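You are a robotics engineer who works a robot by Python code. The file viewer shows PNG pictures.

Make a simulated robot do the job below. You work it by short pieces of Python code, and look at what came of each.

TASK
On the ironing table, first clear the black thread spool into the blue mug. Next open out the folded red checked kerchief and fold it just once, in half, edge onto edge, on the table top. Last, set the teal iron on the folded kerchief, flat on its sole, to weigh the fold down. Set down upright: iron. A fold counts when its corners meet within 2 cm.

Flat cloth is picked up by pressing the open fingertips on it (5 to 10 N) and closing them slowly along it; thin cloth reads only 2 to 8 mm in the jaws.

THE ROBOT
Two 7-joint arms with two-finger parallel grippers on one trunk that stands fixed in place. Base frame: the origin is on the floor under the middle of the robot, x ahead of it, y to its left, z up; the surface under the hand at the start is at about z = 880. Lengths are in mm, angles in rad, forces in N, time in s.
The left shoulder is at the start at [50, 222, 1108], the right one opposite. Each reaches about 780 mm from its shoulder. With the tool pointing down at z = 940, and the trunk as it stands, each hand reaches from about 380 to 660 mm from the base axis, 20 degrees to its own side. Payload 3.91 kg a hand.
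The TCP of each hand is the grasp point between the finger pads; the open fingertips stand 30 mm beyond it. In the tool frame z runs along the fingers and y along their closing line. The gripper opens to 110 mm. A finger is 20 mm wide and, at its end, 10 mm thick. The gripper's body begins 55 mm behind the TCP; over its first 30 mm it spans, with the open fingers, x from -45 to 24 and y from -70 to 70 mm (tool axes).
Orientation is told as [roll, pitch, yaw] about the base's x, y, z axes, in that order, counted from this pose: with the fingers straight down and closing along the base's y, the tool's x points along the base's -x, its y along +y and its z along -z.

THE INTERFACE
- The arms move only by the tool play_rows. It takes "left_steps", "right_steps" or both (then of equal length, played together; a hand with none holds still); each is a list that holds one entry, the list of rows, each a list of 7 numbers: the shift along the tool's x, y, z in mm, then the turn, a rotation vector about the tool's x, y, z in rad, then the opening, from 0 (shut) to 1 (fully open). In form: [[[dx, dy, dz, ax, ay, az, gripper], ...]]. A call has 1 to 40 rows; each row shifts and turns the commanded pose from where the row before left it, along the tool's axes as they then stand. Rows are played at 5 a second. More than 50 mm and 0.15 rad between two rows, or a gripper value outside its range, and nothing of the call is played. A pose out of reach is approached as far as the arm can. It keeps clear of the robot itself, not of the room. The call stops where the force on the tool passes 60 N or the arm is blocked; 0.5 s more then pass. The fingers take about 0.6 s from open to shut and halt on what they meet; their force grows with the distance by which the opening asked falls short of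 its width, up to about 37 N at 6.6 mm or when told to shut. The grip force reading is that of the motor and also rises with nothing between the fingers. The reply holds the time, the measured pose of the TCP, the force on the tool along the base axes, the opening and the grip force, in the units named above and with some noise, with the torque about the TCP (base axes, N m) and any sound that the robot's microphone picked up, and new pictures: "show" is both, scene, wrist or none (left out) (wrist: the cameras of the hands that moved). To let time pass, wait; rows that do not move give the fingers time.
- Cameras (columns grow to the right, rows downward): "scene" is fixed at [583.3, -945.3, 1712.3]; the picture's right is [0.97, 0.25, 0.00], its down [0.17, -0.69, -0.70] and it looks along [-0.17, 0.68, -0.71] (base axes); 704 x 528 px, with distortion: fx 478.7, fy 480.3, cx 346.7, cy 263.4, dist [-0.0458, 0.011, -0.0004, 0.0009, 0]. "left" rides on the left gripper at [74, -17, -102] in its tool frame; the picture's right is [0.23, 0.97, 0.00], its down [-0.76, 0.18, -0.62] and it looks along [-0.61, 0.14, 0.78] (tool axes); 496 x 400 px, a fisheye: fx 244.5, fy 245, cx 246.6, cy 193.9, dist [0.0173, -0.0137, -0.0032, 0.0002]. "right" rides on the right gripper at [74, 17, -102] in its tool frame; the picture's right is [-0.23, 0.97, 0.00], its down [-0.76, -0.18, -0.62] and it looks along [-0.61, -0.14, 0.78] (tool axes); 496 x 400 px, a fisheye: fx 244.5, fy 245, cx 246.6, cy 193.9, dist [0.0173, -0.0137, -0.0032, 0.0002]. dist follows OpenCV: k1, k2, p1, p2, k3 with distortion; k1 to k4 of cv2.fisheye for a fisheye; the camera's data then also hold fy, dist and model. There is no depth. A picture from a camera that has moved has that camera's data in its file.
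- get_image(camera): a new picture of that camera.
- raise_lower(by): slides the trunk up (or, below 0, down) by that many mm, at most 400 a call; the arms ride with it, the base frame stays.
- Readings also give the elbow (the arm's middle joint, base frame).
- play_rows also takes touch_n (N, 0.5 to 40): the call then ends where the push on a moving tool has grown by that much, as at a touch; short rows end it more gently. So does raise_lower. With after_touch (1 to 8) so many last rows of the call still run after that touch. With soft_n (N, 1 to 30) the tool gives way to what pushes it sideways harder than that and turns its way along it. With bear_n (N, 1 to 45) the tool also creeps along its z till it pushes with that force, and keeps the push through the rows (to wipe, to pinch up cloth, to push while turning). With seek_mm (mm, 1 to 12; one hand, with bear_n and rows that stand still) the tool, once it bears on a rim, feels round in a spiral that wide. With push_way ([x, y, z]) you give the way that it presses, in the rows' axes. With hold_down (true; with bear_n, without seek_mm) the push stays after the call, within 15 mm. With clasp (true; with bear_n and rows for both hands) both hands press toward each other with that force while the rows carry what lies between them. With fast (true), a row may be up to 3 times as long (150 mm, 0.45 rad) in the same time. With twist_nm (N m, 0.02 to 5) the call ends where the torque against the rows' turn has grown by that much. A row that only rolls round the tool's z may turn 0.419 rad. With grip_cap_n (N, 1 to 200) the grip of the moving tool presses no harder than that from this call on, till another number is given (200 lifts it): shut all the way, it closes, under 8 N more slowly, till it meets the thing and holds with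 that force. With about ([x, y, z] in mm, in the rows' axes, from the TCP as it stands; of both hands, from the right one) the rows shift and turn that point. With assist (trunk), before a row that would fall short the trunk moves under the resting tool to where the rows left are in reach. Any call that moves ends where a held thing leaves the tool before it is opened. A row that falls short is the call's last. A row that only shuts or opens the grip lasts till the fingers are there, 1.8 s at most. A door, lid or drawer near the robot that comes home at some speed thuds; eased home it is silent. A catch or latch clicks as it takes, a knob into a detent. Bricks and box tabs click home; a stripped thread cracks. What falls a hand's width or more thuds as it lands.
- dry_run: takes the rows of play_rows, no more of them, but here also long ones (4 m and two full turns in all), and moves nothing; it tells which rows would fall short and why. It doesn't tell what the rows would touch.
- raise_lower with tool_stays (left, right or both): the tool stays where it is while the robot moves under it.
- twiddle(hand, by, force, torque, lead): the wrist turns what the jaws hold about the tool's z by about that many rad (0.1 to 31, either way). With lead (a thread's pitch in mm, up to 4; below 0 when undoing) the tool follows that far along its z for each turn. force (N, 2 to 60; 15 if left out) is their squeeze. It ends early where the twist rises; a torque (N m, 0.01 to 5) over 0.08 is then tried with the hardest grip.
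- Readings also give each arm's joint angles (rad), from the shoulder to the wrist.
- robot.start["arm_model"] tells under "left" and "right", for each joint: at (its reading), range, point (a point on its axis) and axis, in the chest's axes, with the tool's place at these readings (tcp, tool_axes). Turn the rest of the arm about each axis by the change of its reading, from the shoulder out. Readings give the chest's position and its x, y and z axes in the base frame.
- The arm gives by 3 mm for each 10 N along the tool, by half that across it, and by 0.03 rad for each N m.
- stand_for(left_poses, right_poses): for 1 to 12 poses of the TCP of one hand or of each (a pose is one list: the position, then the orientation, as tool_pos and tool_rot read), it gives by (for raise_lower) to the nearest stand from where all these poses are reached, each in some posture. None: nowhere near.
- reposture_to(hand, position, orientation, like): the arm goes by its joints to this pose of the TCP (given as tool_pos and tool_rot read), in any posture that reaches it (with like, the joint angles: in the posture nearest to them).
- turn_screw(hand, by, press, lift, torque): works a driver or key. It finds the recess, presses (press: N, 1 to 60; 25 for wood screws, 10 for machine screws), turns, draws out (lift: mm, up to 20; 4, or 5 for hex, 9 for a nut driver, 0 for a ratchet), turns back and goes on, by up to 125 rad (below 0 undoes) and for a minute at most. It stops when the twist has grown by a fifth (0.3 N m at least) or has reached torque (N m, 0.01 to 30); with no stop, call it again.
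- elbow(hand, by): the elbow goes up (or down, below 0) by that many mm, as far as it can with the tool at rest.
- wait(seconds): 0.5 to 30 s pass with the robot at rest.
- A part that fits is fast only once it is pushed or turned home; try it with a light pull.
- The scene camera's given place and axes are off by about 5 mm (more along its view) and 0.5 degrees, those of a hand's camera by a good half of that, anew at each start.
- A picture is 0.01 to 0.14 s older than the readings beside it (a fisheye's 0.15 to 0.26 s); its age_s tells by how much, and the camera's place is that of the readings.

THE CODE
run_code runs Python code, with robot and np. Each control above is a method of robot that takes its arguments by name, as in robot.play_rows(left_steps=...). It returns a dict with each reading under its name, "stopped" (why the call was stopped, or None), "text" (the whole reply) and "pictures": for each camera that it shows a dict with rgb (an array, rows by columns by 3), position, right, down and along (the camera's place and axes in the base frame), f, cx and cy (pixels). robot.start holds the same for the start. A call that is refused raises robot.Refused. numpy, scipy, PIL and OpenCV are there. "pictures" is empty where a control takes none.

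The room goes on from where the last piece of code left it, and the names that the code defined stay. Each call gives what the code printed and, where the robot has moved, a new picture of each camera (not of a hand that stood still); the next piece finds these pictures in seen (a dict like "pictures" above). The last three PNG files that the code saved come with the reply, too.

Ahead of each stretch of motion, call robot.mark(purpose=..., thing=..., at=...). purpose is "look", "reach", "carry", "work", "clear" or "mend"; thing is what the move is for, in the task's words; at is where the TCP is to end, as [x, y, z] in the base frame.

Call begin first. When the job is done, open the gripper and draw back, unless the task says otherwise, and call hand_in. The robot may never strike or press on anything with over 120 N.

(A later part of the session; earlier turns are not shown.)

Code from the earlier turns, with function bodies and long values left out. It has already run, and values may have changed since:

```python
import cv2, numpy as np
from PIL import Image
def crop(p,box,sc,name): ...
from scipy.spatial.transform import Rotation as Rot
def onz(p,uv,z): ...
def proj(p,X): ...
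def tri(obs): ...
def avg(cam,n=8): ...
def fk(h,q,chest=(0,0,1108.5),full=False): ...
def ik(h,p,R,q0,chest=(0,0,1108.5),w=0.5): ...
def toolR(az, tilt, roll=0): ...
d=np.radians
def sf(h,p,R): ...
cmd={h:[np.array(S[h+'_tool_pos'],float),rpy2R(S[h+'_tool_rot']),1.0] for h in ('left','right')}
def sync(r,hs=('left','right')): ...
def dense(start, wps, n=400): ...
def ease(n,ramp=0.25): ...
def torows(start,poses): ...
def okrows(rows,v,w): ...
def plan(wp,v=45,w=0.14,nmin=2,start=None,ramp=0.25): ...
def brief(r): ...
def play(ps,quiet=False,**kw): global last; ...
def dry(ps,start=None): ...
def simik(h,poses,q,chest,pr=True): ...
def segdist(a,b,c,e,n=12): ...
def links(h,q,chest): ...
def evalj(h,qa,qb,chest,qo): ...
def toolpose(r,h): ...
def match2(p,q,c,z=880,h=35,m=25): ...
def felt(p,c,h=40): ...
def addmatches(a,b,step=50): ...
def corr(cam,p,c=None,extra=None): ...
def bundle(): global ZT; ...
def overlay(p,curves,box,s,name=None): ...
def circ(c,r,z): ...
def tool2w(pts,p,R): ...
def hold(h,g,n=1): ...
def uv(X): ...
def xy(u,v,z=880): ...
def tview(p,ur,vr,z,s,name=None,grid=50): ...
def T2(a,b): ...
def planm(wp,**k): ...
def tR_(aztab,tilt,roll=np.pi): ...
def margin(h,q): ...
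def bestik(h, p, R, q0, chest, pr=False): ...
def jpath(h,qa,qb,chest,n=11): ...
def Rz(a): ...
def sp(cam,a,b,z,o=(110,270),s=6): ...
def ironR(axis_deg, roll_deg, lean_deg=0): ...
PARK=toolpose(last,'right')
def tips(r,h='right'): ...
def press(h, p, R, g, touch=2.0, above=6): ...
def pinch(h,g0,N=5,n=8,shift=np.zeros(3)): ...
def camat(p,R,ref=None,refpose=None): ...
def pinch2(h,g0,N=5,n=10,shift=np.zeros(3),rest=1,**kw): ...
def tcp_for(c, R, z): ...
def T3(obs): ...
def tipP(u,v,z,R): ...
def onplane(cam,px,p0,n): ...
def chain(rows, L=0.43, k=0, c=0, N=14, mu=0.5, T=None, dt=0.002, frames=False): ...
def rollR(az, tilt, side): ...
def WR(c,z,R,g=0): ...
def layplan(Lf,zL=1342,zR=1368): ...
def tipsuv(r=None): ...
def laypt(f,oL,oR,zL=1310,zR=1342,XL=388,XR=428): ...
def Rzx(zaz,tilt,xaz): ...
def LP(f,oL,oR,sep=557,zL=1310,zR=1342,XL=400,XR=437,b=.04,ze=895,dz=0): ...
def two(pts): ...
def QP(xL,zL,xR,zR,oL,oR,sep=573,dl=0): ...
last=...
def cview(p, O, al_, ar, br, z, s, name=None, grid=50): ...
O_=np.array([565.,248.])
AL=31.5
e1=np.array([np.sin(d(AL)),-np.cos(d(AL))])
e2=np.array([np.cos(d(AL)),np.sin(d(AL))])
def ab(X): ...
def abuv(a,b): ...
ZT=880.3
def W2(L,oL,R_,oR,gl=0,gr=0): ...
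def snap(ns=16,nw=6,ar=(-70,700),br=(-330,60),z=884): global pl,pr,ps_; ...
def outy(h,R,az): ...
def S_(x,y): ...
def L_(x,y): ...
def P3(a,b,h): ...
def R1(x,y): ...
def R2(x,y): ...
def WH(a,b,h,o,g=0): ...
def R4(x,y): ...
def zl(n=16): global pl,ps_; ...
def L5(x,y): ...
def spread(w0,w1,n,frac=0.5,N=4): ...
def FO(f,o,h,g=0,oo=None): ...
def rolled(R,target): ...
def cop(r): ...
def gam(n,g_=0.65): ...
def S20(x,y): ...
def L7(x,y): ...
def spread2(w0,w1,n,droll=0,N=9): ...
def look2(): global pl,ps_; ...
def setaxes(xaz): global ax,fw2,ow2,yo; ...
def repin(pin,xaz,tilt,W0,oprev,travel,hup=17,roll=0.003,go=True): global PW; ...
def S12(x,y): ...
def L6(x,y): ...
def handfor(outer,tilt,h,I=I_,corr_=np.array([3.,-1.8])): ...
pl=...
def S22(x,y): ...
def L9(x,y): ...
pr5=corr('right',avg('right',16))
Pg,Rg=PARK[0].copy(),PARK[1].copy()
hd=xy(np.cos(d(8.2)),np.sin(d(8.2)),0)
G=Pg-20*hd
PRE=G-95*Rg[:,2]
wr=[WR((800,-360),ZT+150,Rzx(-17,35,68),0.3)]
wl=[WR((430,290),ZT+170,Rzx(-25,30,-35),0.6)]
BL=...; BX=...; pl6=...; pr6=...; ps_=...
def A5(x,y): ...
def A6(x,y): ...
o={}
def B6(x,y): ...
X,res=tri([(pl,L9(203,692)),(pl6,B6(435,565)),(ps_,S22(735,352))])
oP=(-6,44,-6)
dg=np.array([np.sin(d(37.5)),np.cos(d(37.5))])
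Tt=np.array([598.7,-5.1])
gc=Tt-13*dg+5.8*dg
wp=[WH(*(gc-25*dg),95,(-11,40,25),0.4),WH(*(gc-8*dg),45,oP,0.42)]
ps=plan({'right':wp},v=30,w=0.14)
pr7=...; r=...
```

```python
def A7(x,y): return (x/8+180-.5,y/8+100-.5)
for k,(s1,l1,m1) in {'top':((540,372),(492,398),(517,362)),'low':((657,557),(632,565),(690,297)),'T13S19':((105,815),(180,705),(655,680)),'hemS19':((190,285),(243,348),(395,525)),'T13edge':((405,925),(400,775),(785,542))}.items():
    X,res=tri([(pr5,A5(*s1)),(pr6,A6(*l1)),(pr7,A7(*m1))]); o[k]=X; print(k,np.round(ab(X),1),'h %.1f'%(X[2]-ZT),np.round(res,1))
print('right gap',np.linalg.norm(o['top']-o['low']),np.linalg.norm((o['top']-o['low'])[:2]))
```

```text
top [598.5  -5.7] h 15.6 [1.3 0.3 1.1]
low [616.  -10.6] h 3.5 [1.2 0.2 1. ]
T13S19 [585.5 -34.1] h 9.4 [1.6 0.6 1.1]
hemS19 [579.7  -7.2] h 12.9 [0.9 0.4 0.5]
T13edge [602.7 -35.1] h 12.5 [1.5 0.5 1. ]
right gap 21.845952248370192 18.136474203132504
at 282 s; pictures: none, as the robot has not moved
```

```python
sync(last,['right']); cmd['right'][2]=0.41
def RP(xaz,tilt,roll):
    f=np.array([np.sin(d(31.5-xaz)),np.cos(d(31.5-xaz))]); ow_=np.array([-f[1],f[0]])
    R=Rzx(xaz,tilt,xaz); a3=xy(*(f[0]*e1+f[1]*e2),0); o3_=xy(*(ow_[0]*e1+ow_[1]*e2),0)
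    sg=np.sign(R[:,1]@o3_)
    Rn=Rot.from_rotvec(a3*d(roll)).as_matrix()@R
    if (Rn[:,1]*sg)[2]<0: Rn=Rot.from_rotvec(-a3*d(roll)).as_matrix()@R
    return Rn,sg,f,ow_,o3_
RH,sg,fR,oR_,o3_=RP(-34,50,5.5)
def byinner(c,h,W,R=RH):  # pose that puts the inner finger's low edge at (a,b,h)
    return (P3(*c,h)-R@np.array([-8,-sg*(W/2+5),29]),R,W/110)
IC=np.array([591.5,-27.5]); W0=32.
wp=[byinner(IC,26,36),byinner(IC,8,W0)]
ps=plan({'right':wp},v=12,w=0.12); print(len(ps['right']))
r=dry({'right':ps['right']+[byinner(IC,3,W0),byinner(IC,3,0),byinner(IC+[20,-3],7,0)]})
p_,R_,_=byinner(IC,3,W0); print('module lowest',(p_+R_@[-45,0,-55])[2]-ZT,'body',min((p_+R_@[-24,y,-55])[2]-ZT for y in (-70,70)))
if 'every row' in r['text']:
    robot.mark(purpose='mend',thing='red checked kerchief: right top corner',at=[float(x) for x in wp[-1][0]])
    r=play(ps,quiet=True); sync(r,['right']); cmd['right'][2]=W0/110
    p,R,_=cmd['right']; PWr=[float(x) for x in R.T@[0,0,-1]]
    X=p+R@[-8,-sg*(W0/2+5),29]; print('inner',ab(X),X[2]-ZT)
    tg=byinner(IC,X[2]-ZT,W0)
    r=play({'right':[tg]*7},bear_n=3,push_way=PWr); sync(r,['right']); cmd['right'][2]=W0/110
    p,R=toolpose(r,'right'); X=p+R@[-8,-sg*(W0/2+5),29]; Y=p+R@[-8,sg*(W0/2+2),29]; print('inner',ab(X),X[2]-ZT,'outer',ab(Y),Y[2]-ZT,r.get('right_mean force'))
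    pr8=corr('right',avg('right',16)); crop(pr8,(180,100,300,220),8,'w.png'); cview(pr8,O_,AL,(520,660),(-90,40),ZT+5,7,'t.png',grid=20);
```

```text
8
11 rows: every row is in reach
module lowest 30.54518573918881 body 39.848855318452706
inner [592.94586662 -28.12205023] 8.140511813276362
t=286.0 stopped=None
 left pos [502.3, -85.5, 1076.2] rot [-0.122, 0.514, 1.68] F [-0.9, 0.5, 0.2] w 66.0 gf 0.0 elbow [341.1, 269.0, 1244.7] q [ 1.7   0.21 -1.65  1.4  -1.41  1.01 -0.25]
 right pos [425.5, -772.7, 910.1] rot [-0.141, 0.87, 1.654] F [0.5, 0.1, 2.8] w 31.8 gf 0.0 elbow [153.8, -489.0, 1122.6] q [ 0.82  1.17 -1.07  0.76 -2.53  0.79  1.46] chest [-0.7, 1.0, 1207.7]
inner [591.0884696  -26.52609769] 3.267966797262602 outer [574.97722276   8.81421093] 6.802130310872485 [0.01, 0.37, 1.36]
at 286 s; pictures: scene, right, w.png, t.png
```

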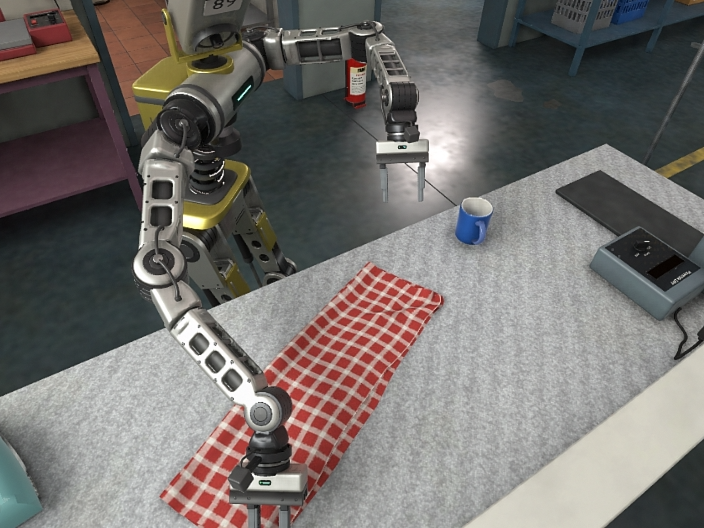

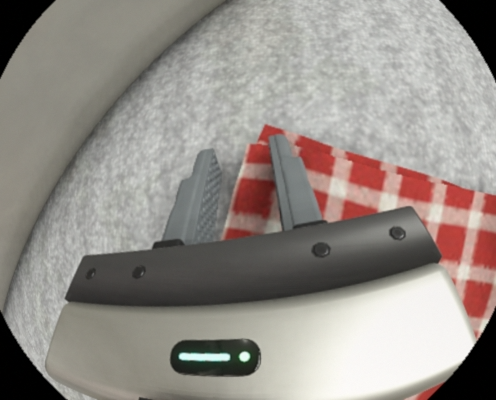

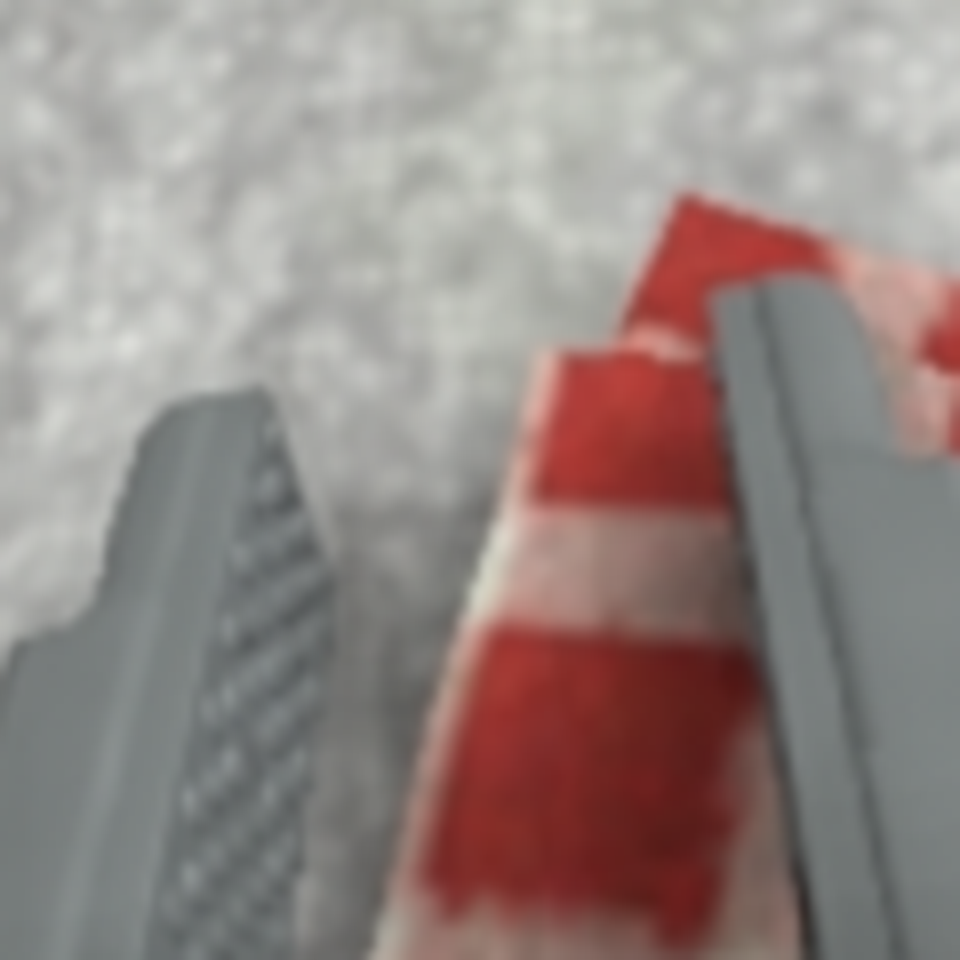

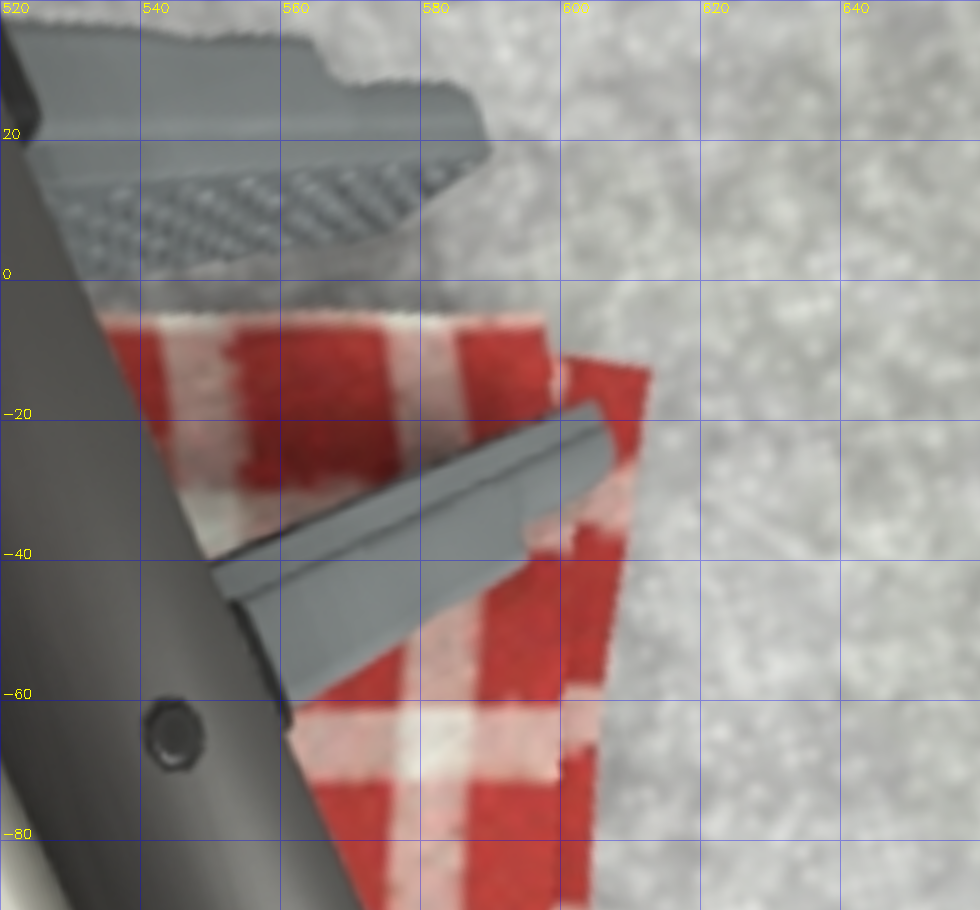

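```python
p,R,_=cmd['right']; yR=R[:,1]*sg; poses=[]
for w in np.linspace(W0,0,8)[1:]: poses+=[(p-yR*(W0-max(w,1.5))/2,R,w/110)]*2
poses+=[poses[-1]]
r=play({'right':poses},bear_n=3,push_way=PWr,grip_cap_n=200); sync(r,['right']); cmd['right'][2]=0
p,R=toolpose(r,'right'); W=r['right_width']; X=p+R@[-8,-sg*(W/2+5),29]; print('inner',ab(X),X[2]-ZT)
pr8=corr('right',avg('right',16)); crop(pr8,(180,100,300,220),8,'w.png'); cview(pr8,O_,AL,(520,660),(-90,40),ZT+5,7,'t.png',grid=20);
```

```text
t=289.3 stopped=None
 left pos [502.3, -85.4, 1076.4] rot [-0.122, 0.514, 1.68] F [0.7, -0.6, -0.4] w 66.0 gf 0.0 elbow [341.1, 269.0, 1244.7] q [ 1.7   0.21 -1.65  1.4  -1.41  1.01 -0.25]
 right pos [409.2, -775.0, 908.9] rot [-0.143, 0.868, 1.655] F [1.9, 0.5, 4.0] w 0.0 gf 28.3 elbow [137.7, -496.7, 1131.4] q [ 0.77  1.23 -1.07  0.83 -2.51  0.78  1.5 ] chest [-0.7, 1.1, 1207.7]
inner [590.46376072 -27.27794242] 3.4821891902565767
at 289 s; pictures: scene, right, w.png, t.png
```

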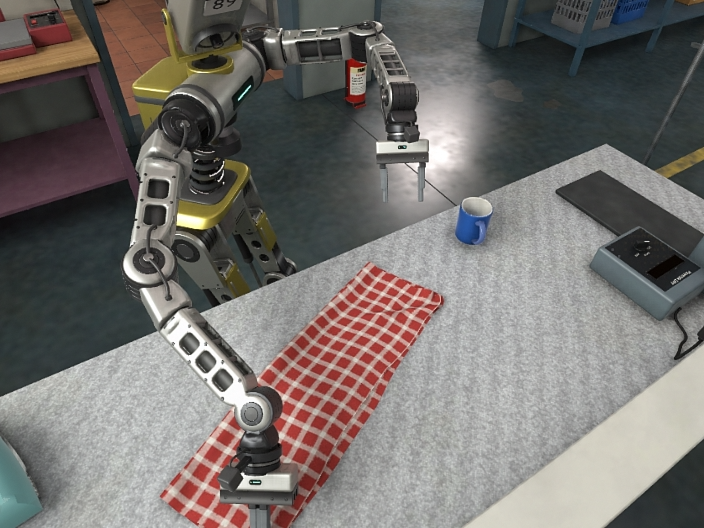

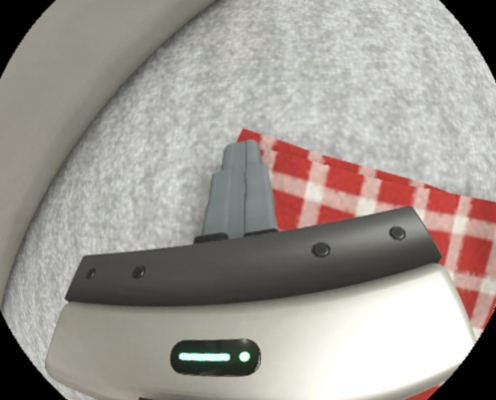

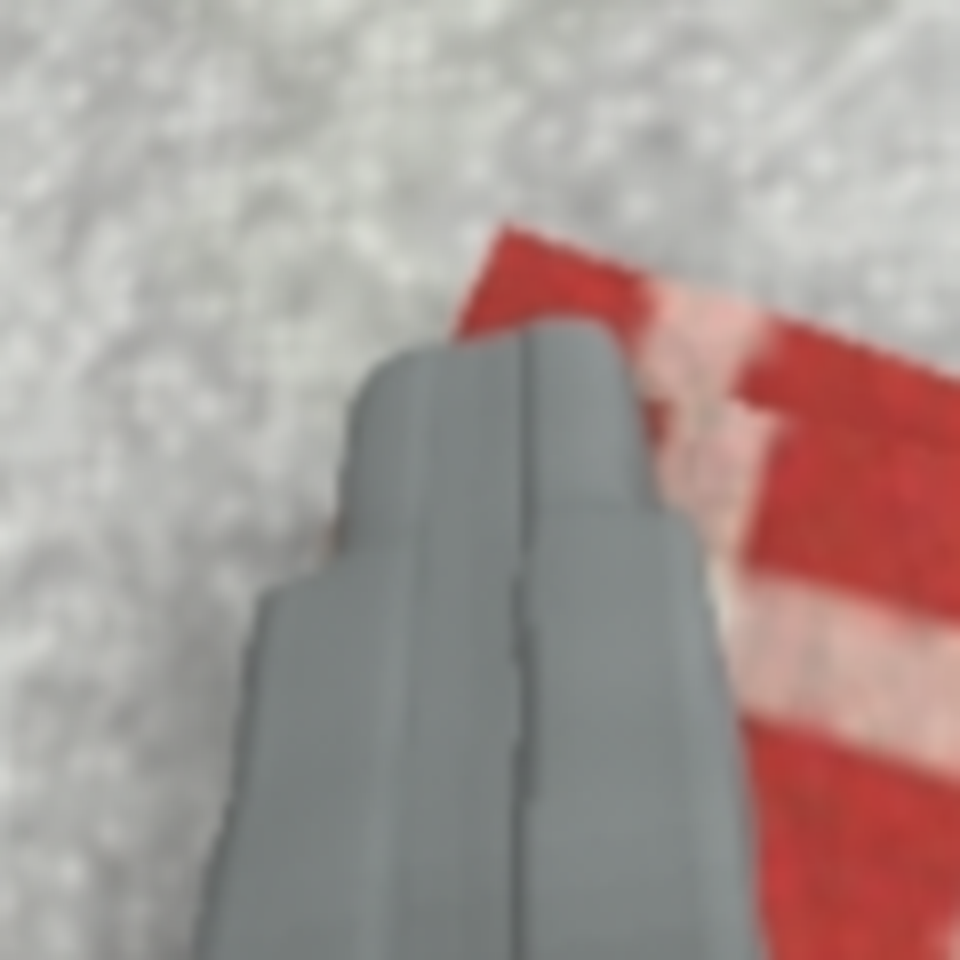

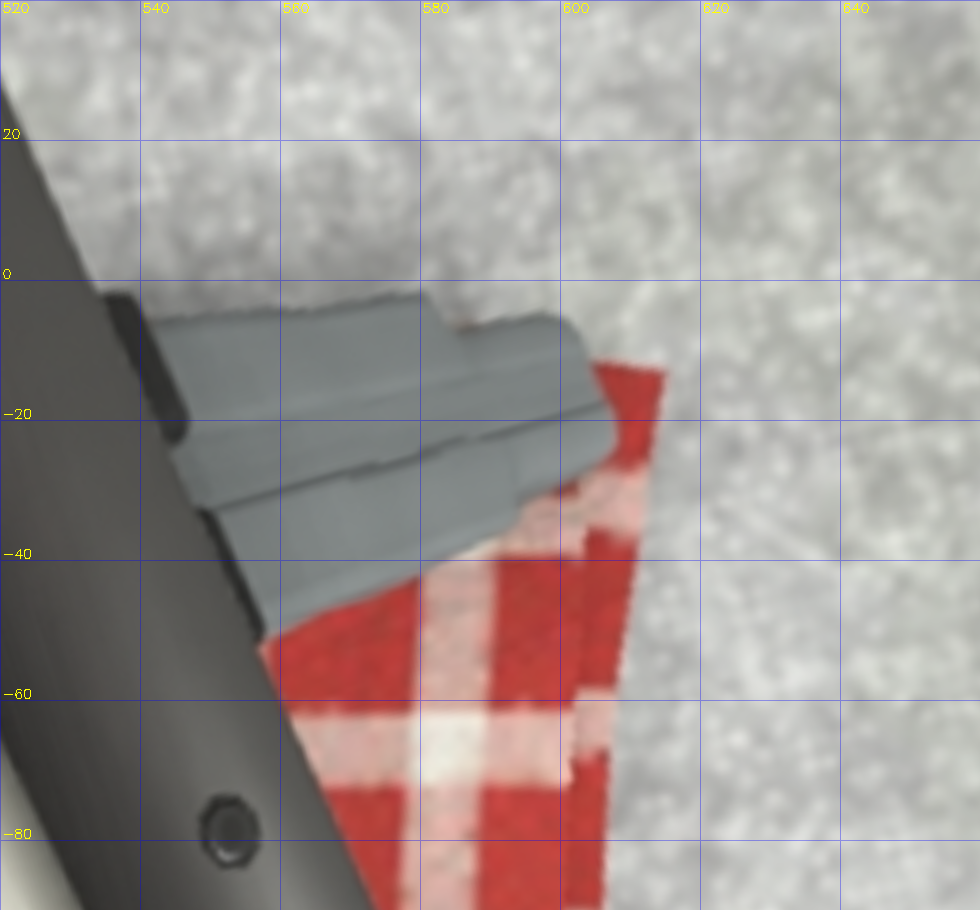

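```python
sync(last,['left']); cmd['left'][2]=0.6
oH=(-28,43,-28)
wp=[WH(55,-115,80,(-27,40,-30),0.1),WH(93,-114,35,oH,0),WH(95,-113,13,oH,0)]
ps=plan({'left':wp},v=32,w=0.1); print(len(ps['left']))
r=dry({'left':ps['left']+[WH(95,-113,7,oH,0)]})
p,R,_=cmd['right']; dv=xy(*(0.995*e1+0.1*e2),0)
r2=dry({'right':[(p+dv*s,R,0) for s in (10,20,30)]})
if 'every row' in r['text'] and 'every row' in r2['text']:
    robot.mark(purpose='mend',thing='red checked kerchief: hold it down',at=[float(x) for x in wp[-1][0]])
    r=play(ps,quiet=True); R=cmd['left'][1]
    r=play(hold('left',0,5),bear_n=9,push_way=[float(x) for x in R.T@[0,0,-1]],hold_down=True); print(r['text'][:600])
    ps_=corr('scene',avg('scene',16)); cview(ps_,O_,AL,(-90,700),(-300,90),884,1.8,'t.png');
```

```text
11
12 rows: every row is in reach
3 rows: every row is in reach
t=293.1 stopped=None
 left pos [438.4, -273.0, 909.3] rot [0.001, 0.756, 1.863] F [-1.5, 2.5, 10.0] w 0.1 gf 29.0 elbow [322.3, 114.4, 1133.9] q [ 1.34 -0.31 -1.86  0.99 -1.72  0.52  0.12]
 right pos [409.0, -775.2, 909.0] rot [-0.143, 0.866, 1.657] F [0.9, -0.1, 2.5] w 0.0 gf 29.2 elbow [134.4, -495.7, 1129.2] q [ 0.78  1.24 -1.06  0.84 -2.51  0.8   1.49] chest [-1.4, 2.0, 1203.6]
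time: 293.1
left_tool_pos: [438.4, -273.0, 909.3]
left_tool_rot: [0.001, 0.756, 1.863]
left_wrist_force: [-1.5, 2.5, 10.0]
left_mean force: [-0.2, 1.04, 5.21]
left_still pressing with: 9
left_ft_torque: [-0.02, -0.04, -0.01]
left_width: 0.1
left_grip_force: 29.0
left_joint angles: [1.342, -0.311, -1.862, 0.99, -1.724, 0.517, 0.124]
left_elbow: [322.3, 114.4, 1133.9]
right_tool_pos: [409.0, -775.2, 909.0]
right_tool_rot: [-0.143, 0.866, 1.657]
right_wrist_force: [0.9, -0.1, 2.5]
right_mean force: [0.19, 0.44, 2.87]
right_ft_torque: [-0.03, 0.01, 0.02]
right_width: 0.0
right_grip_force: 29.2
rig
at 293 s; pictures: scene, left, t.png
```

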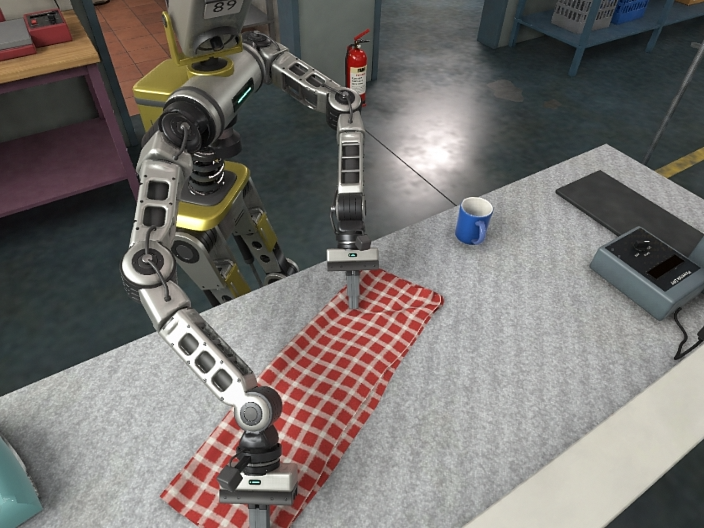

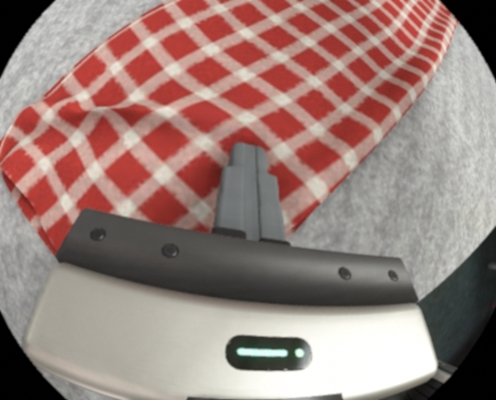

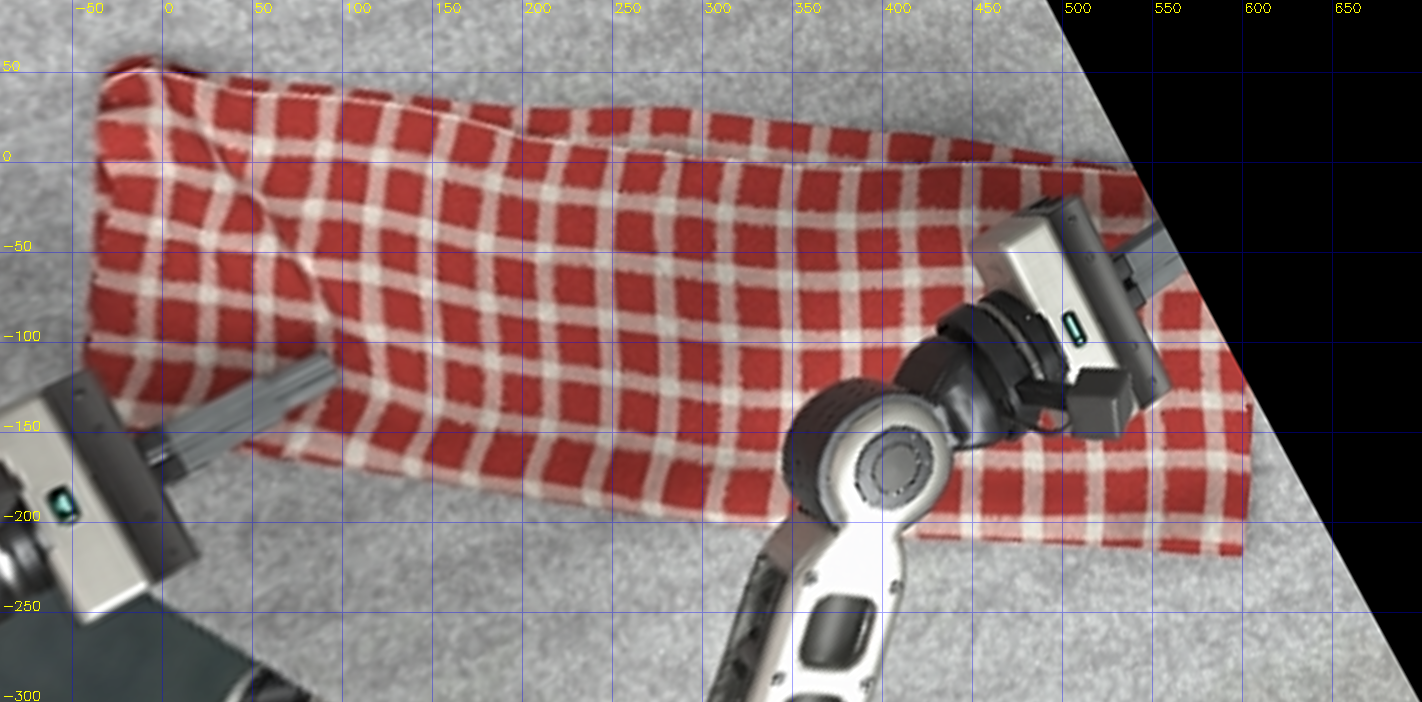

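```python
sync(last,['right']); cmd['right'][2]=0
p,R,_=cmd['right']
robot.mark(purpose='mend',thing='red checked kerchief: slide the right top corner onto its mate',at=[float(x) for x in p+dv*22])
r=play({'right':[(p+dv*s,R,0) for s in np.arange(2,23,2)]+[(p+dv*22,R,0)]},bear_n=4,push_way=PWr); sync(r,['right']); cmd['right'][2]=0
p,R=toolpose(r,'right'); X=p+R@[-8,-sg*5,29]; print('inner',ab(X),X[2]-ZT)
pr8=corr('right',avg('right',16)); crop(pr8,(180,100,300,220),8,'w.png'); cview(pr8,O_,AL,(530,670),(-110,30),ZT+4,7,'s.png',grid=20)
ps_=corr('scene',avg('scene',16)); cview(ps_,O_,AL,(-90,700),(-300,90),884,1.8,'t.png');
```

```text
t=295.7 stopped=None
 left pos [438.4, -273.0, 909.3] rot [0.001, 0.758, 1.866] F [-0.4, -0.2, 8.4] w 0.1 gf 29.1 elbow [321.4, 115.1, 1134.2] q [ 1.34 -0.31 -1.86  0.99 -1.72  0.52  0.12]
 right pos [406.2, -797.0, 910.2] rot [-0.145, 0.87, 1.654] F [-0.2, 2.9, 4.2] w 0.0 gf 28.7 elbow [151.4, -490.3, 1123.0] q [ 0.82  1.18 -1.05  0.67 -2.46  0.72  1.37] chest [-1.5, 2.5, 1203.6]
inner [612.58931518 -24.98513575] 4.815775105072021
at 296 s; pictures: scene, right, w.png, s.png, t.png
```

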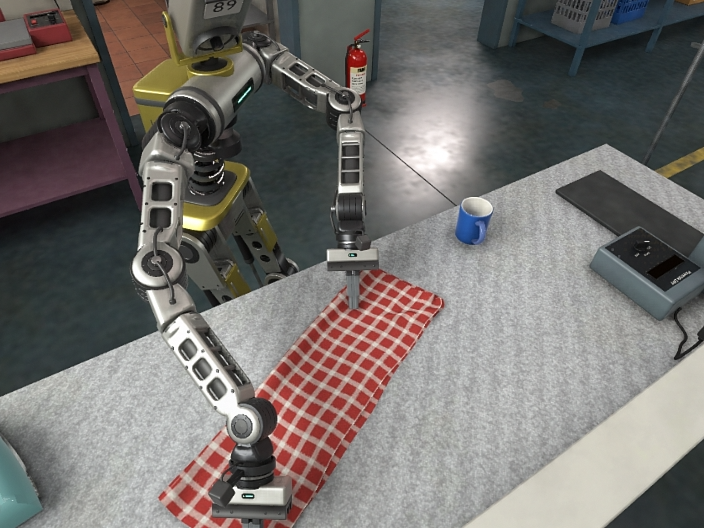

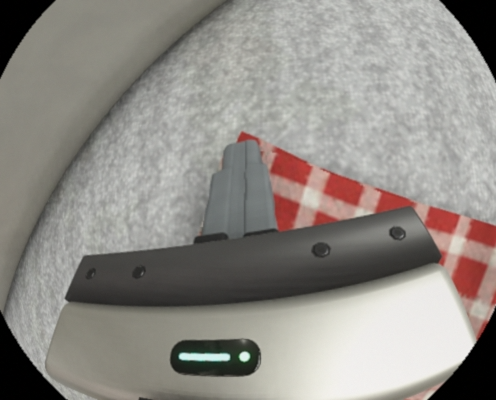

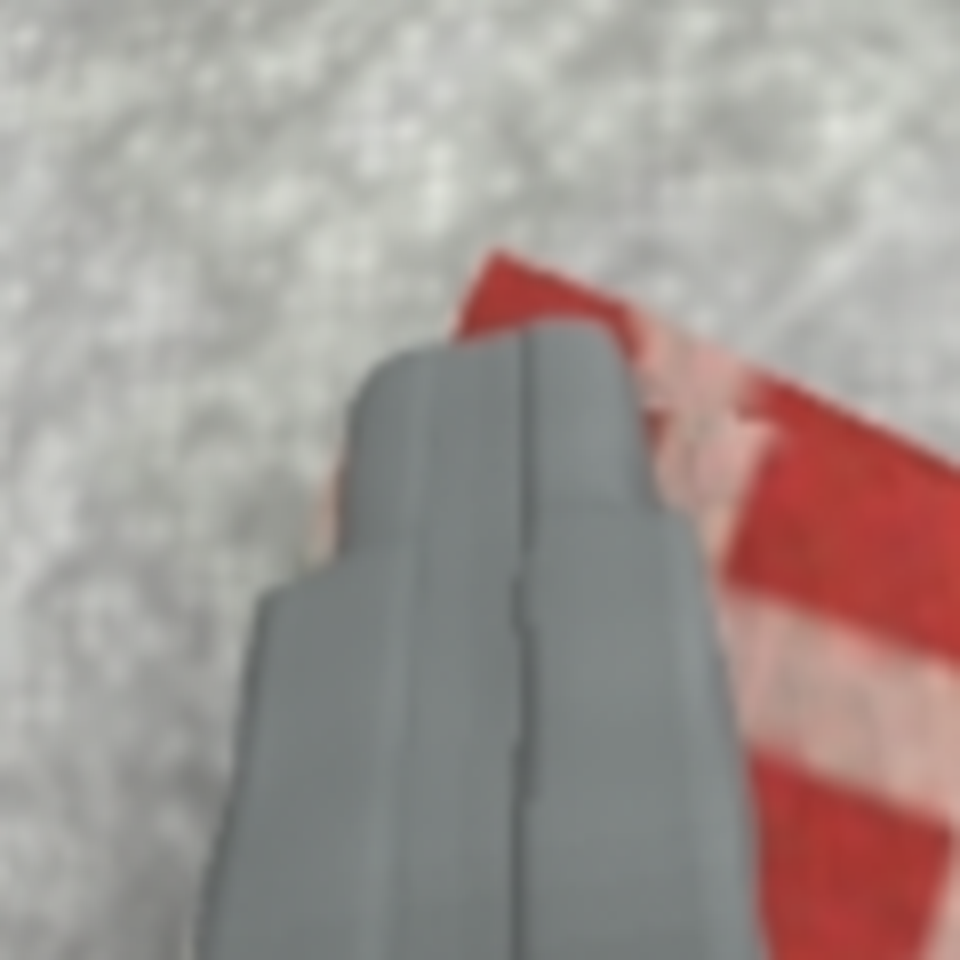

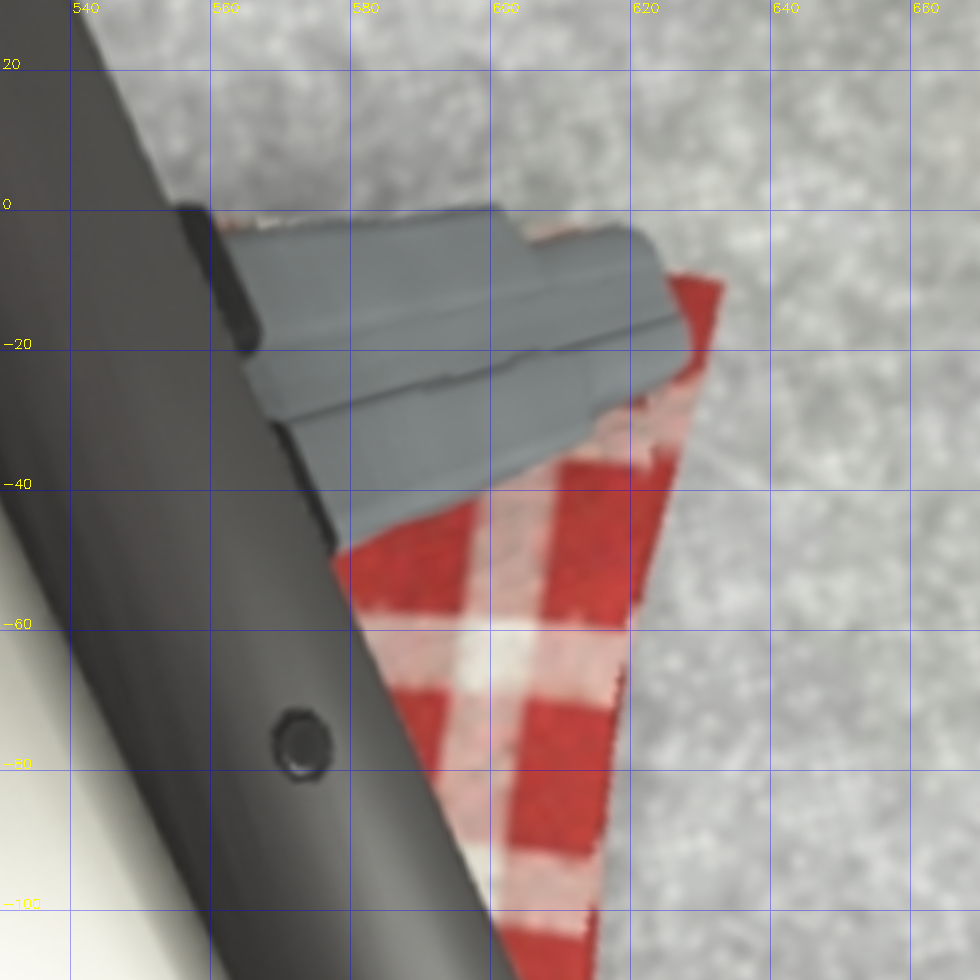

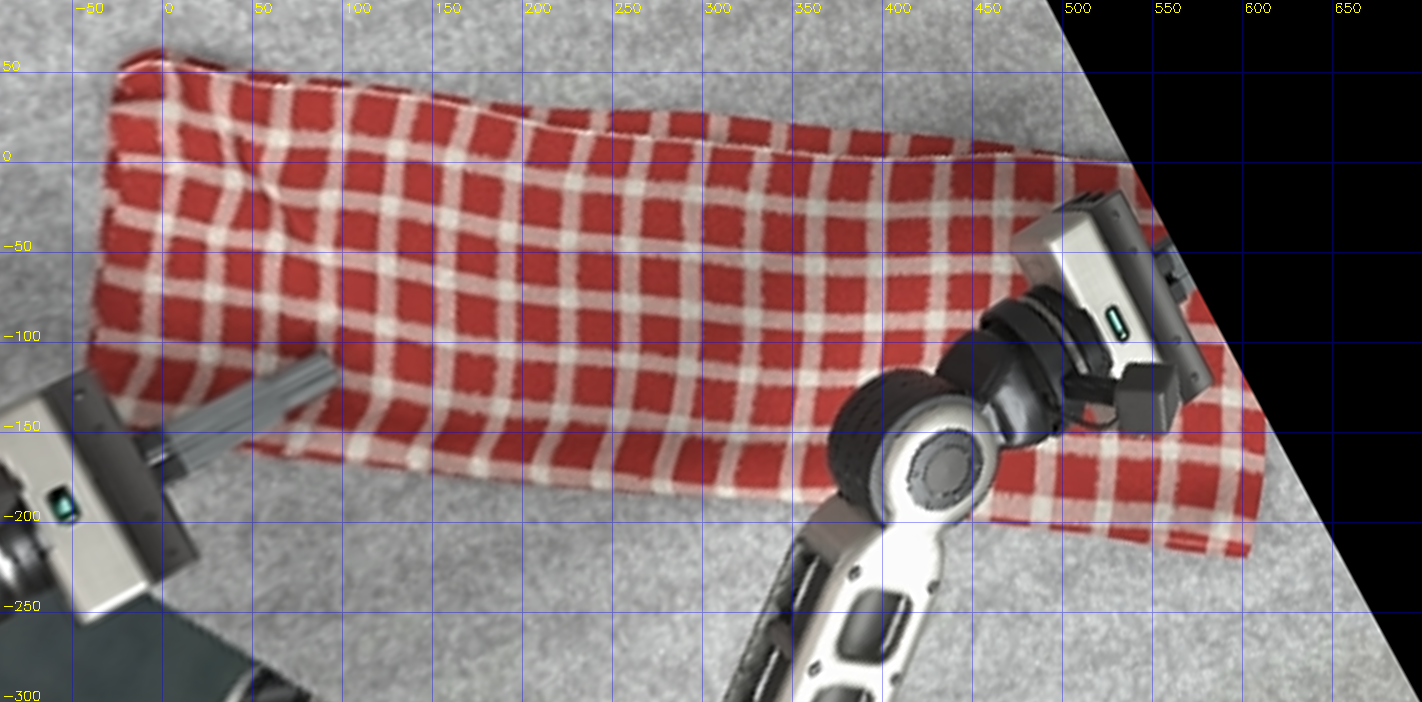

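```python
p,R,_=cmd['right']; dv=xy(*(1.0*e1+0.0*e2),0)
r=play({'right':[(p+dv*s,R,0) for s in np.arange(2,11,2)]+[(p+dv*10,R,0)]},bear_n=3.5,push_way=PWr); sync(r,['right']); cmd['right'][2]=0
p,R=toolpose(r,'right'); X=p+R@[-8,-sg*5,29]; print('inner',ab(X),X[2]-ZT)
pr8=corr('right',avg('right',16)); cview(pr8,O_,AL,(530,670),(-110,30),ZT+4,7,'s.png',grid=20)
ps_=corr('scene',avg('scene',16)); cview(ps_,O_,AL,(-90,700),(-300,90),884,1.8,'t.png');
```

```text
t=297.1 stopped=None
 left pos [438.4, -273.3, 909.3] rot [0.001, 0.758, 1.866] F [-0.2, 2.0, 9.6] w 0.1 gf 28.8 elbow [321.4, 115.1, 1134.2] q [ 1.34 -0.31 -1.86  0.99 -1.72  0.52  0.12]
 right pos [404.5, -806.6, 909.6] rot [-0.145, 0.868, 1.654] F [-0.1, 2.8, 3.2] w 0.0 gf 29.3 elbow [156.0, -489.3, 1119.6] q [ 0.84  1.16 -1.04  0.59 -2.44  0.69  1.3 ] chest [-1.5, 2.1, 1203.5]
inner [622.27276083 -24.4045999 ] 4.1811722600722305
at 297 s; pictures: scene, right, s.png, t.png
```

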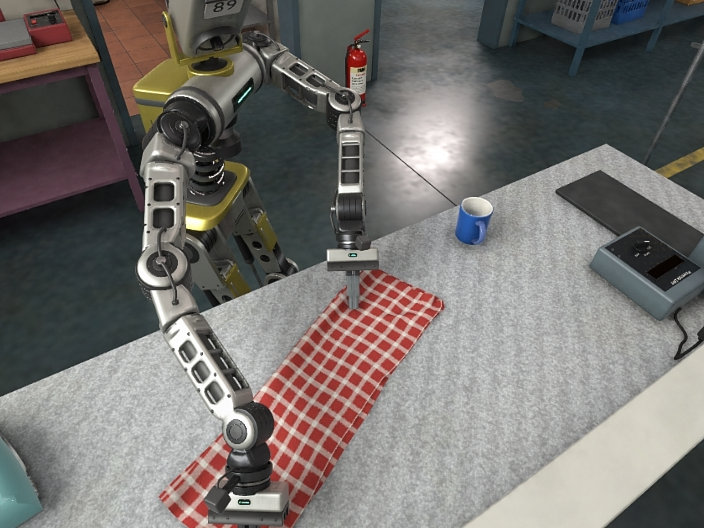

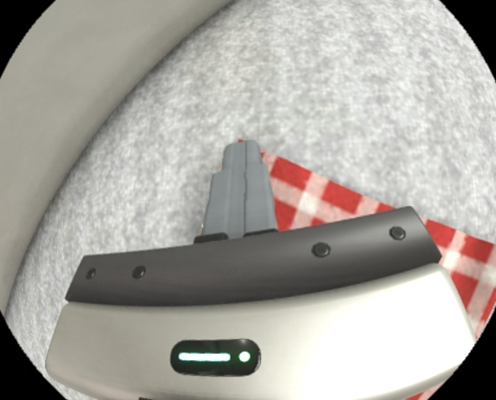

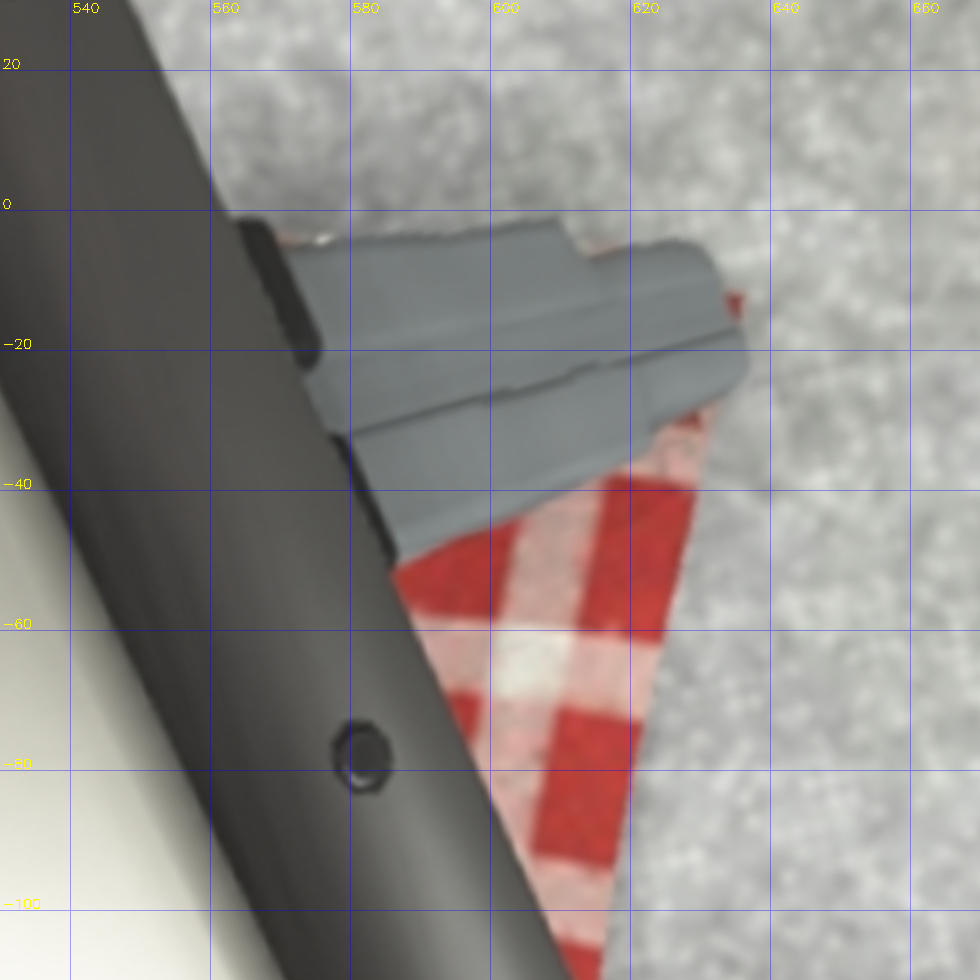

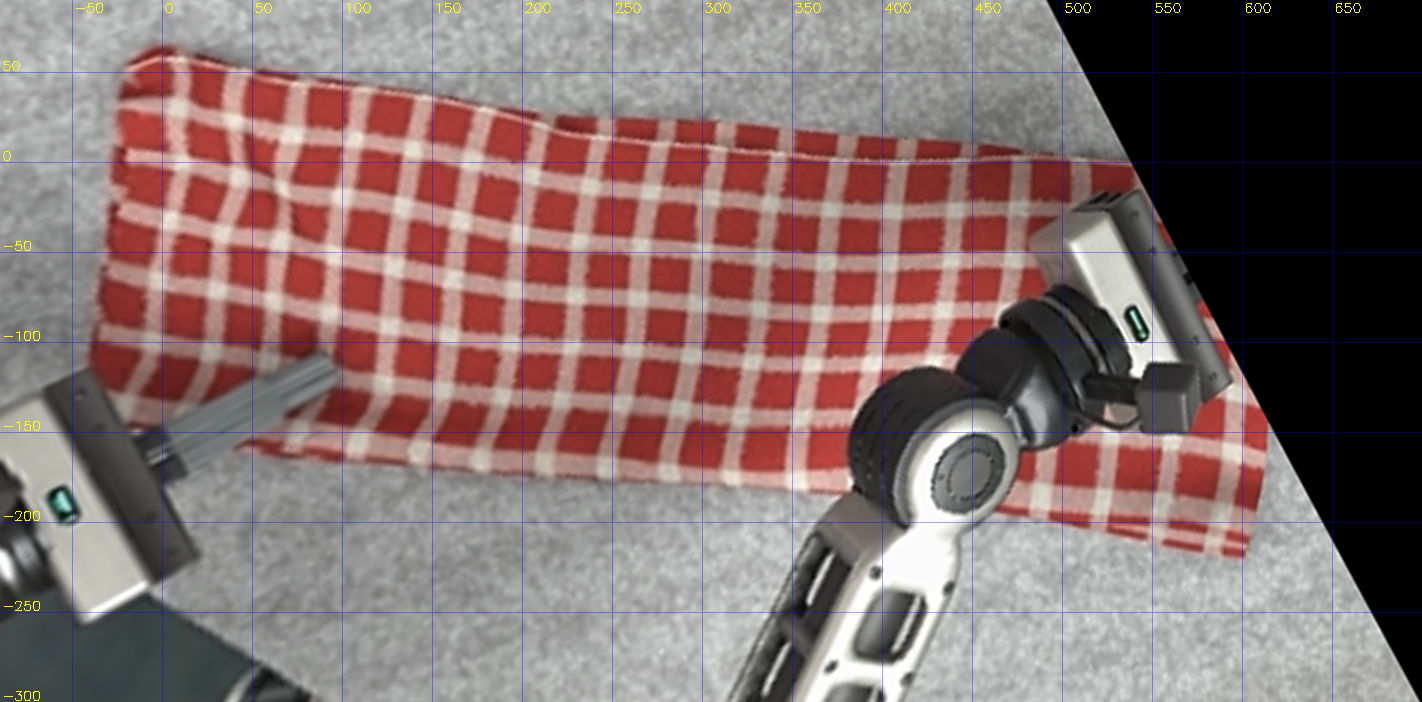

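```python
sync(last); cmd['left'][2]=0; cmd['right'][2]=0
p0,R0=cmd['right'][0].copy(),cmd['right'][1].copy()
E1=xy(*e1,0); E2=xy(*e2,0)
wp=[(p0+[0,0,8]-2*E1,R0,0),(p0+[0,0,30]-25*E1-5*E2,R0,0)]
ps=plan({'right':wp},v=12)
r=dry(ps)
if 'every row' in r['text']:
    robot.mark(purpose='clear',thing='red checked kerchief',at=[float(x) for x in wp[-1][0]])
    play(ps)
    prA=corr('right',avg('right',10))
    Image.fromarray(prA['rgb']).resize((1488,1200),Image.LANCZOS).save('w.png')
    cview(prA,O_,AL,(560,700),(-80,40),ZT+4,7,'t.png',grid=20)
    print(ab(prA['position']),prA['position'][2]-ZT)
```

```text
5 rows: every row is in reach
t=299.1 stopped=None
 left pos [438.5, -273.4, 909.3] rot [0.0, 0.755, 1.863] F [-0.1, 2.0, 9.7] w 0.1 gf 28.7 elbow [319.8, 112.8, 1134.0] q [ 1.34 -0.31 -1.86  0.99 -1.72  0.52  0.12]
 right pos [406.7, -780.8, 936.8] rot [-0.143, 0.868, 1.655] F [0.4, 0.4, -0.7] w 0.0 gf 29.2 elbow [129.6, -502.4, 1142.1] q [ 0.8   1.29 -1.04  0.9  -2.48  0.84  1.44] chest [-1.3, 1.8, 1203.5]
[564.33475439 -75.02754002] 174.22425345738725
at 299 s; pictures: scene, right, w.png, t.png
```

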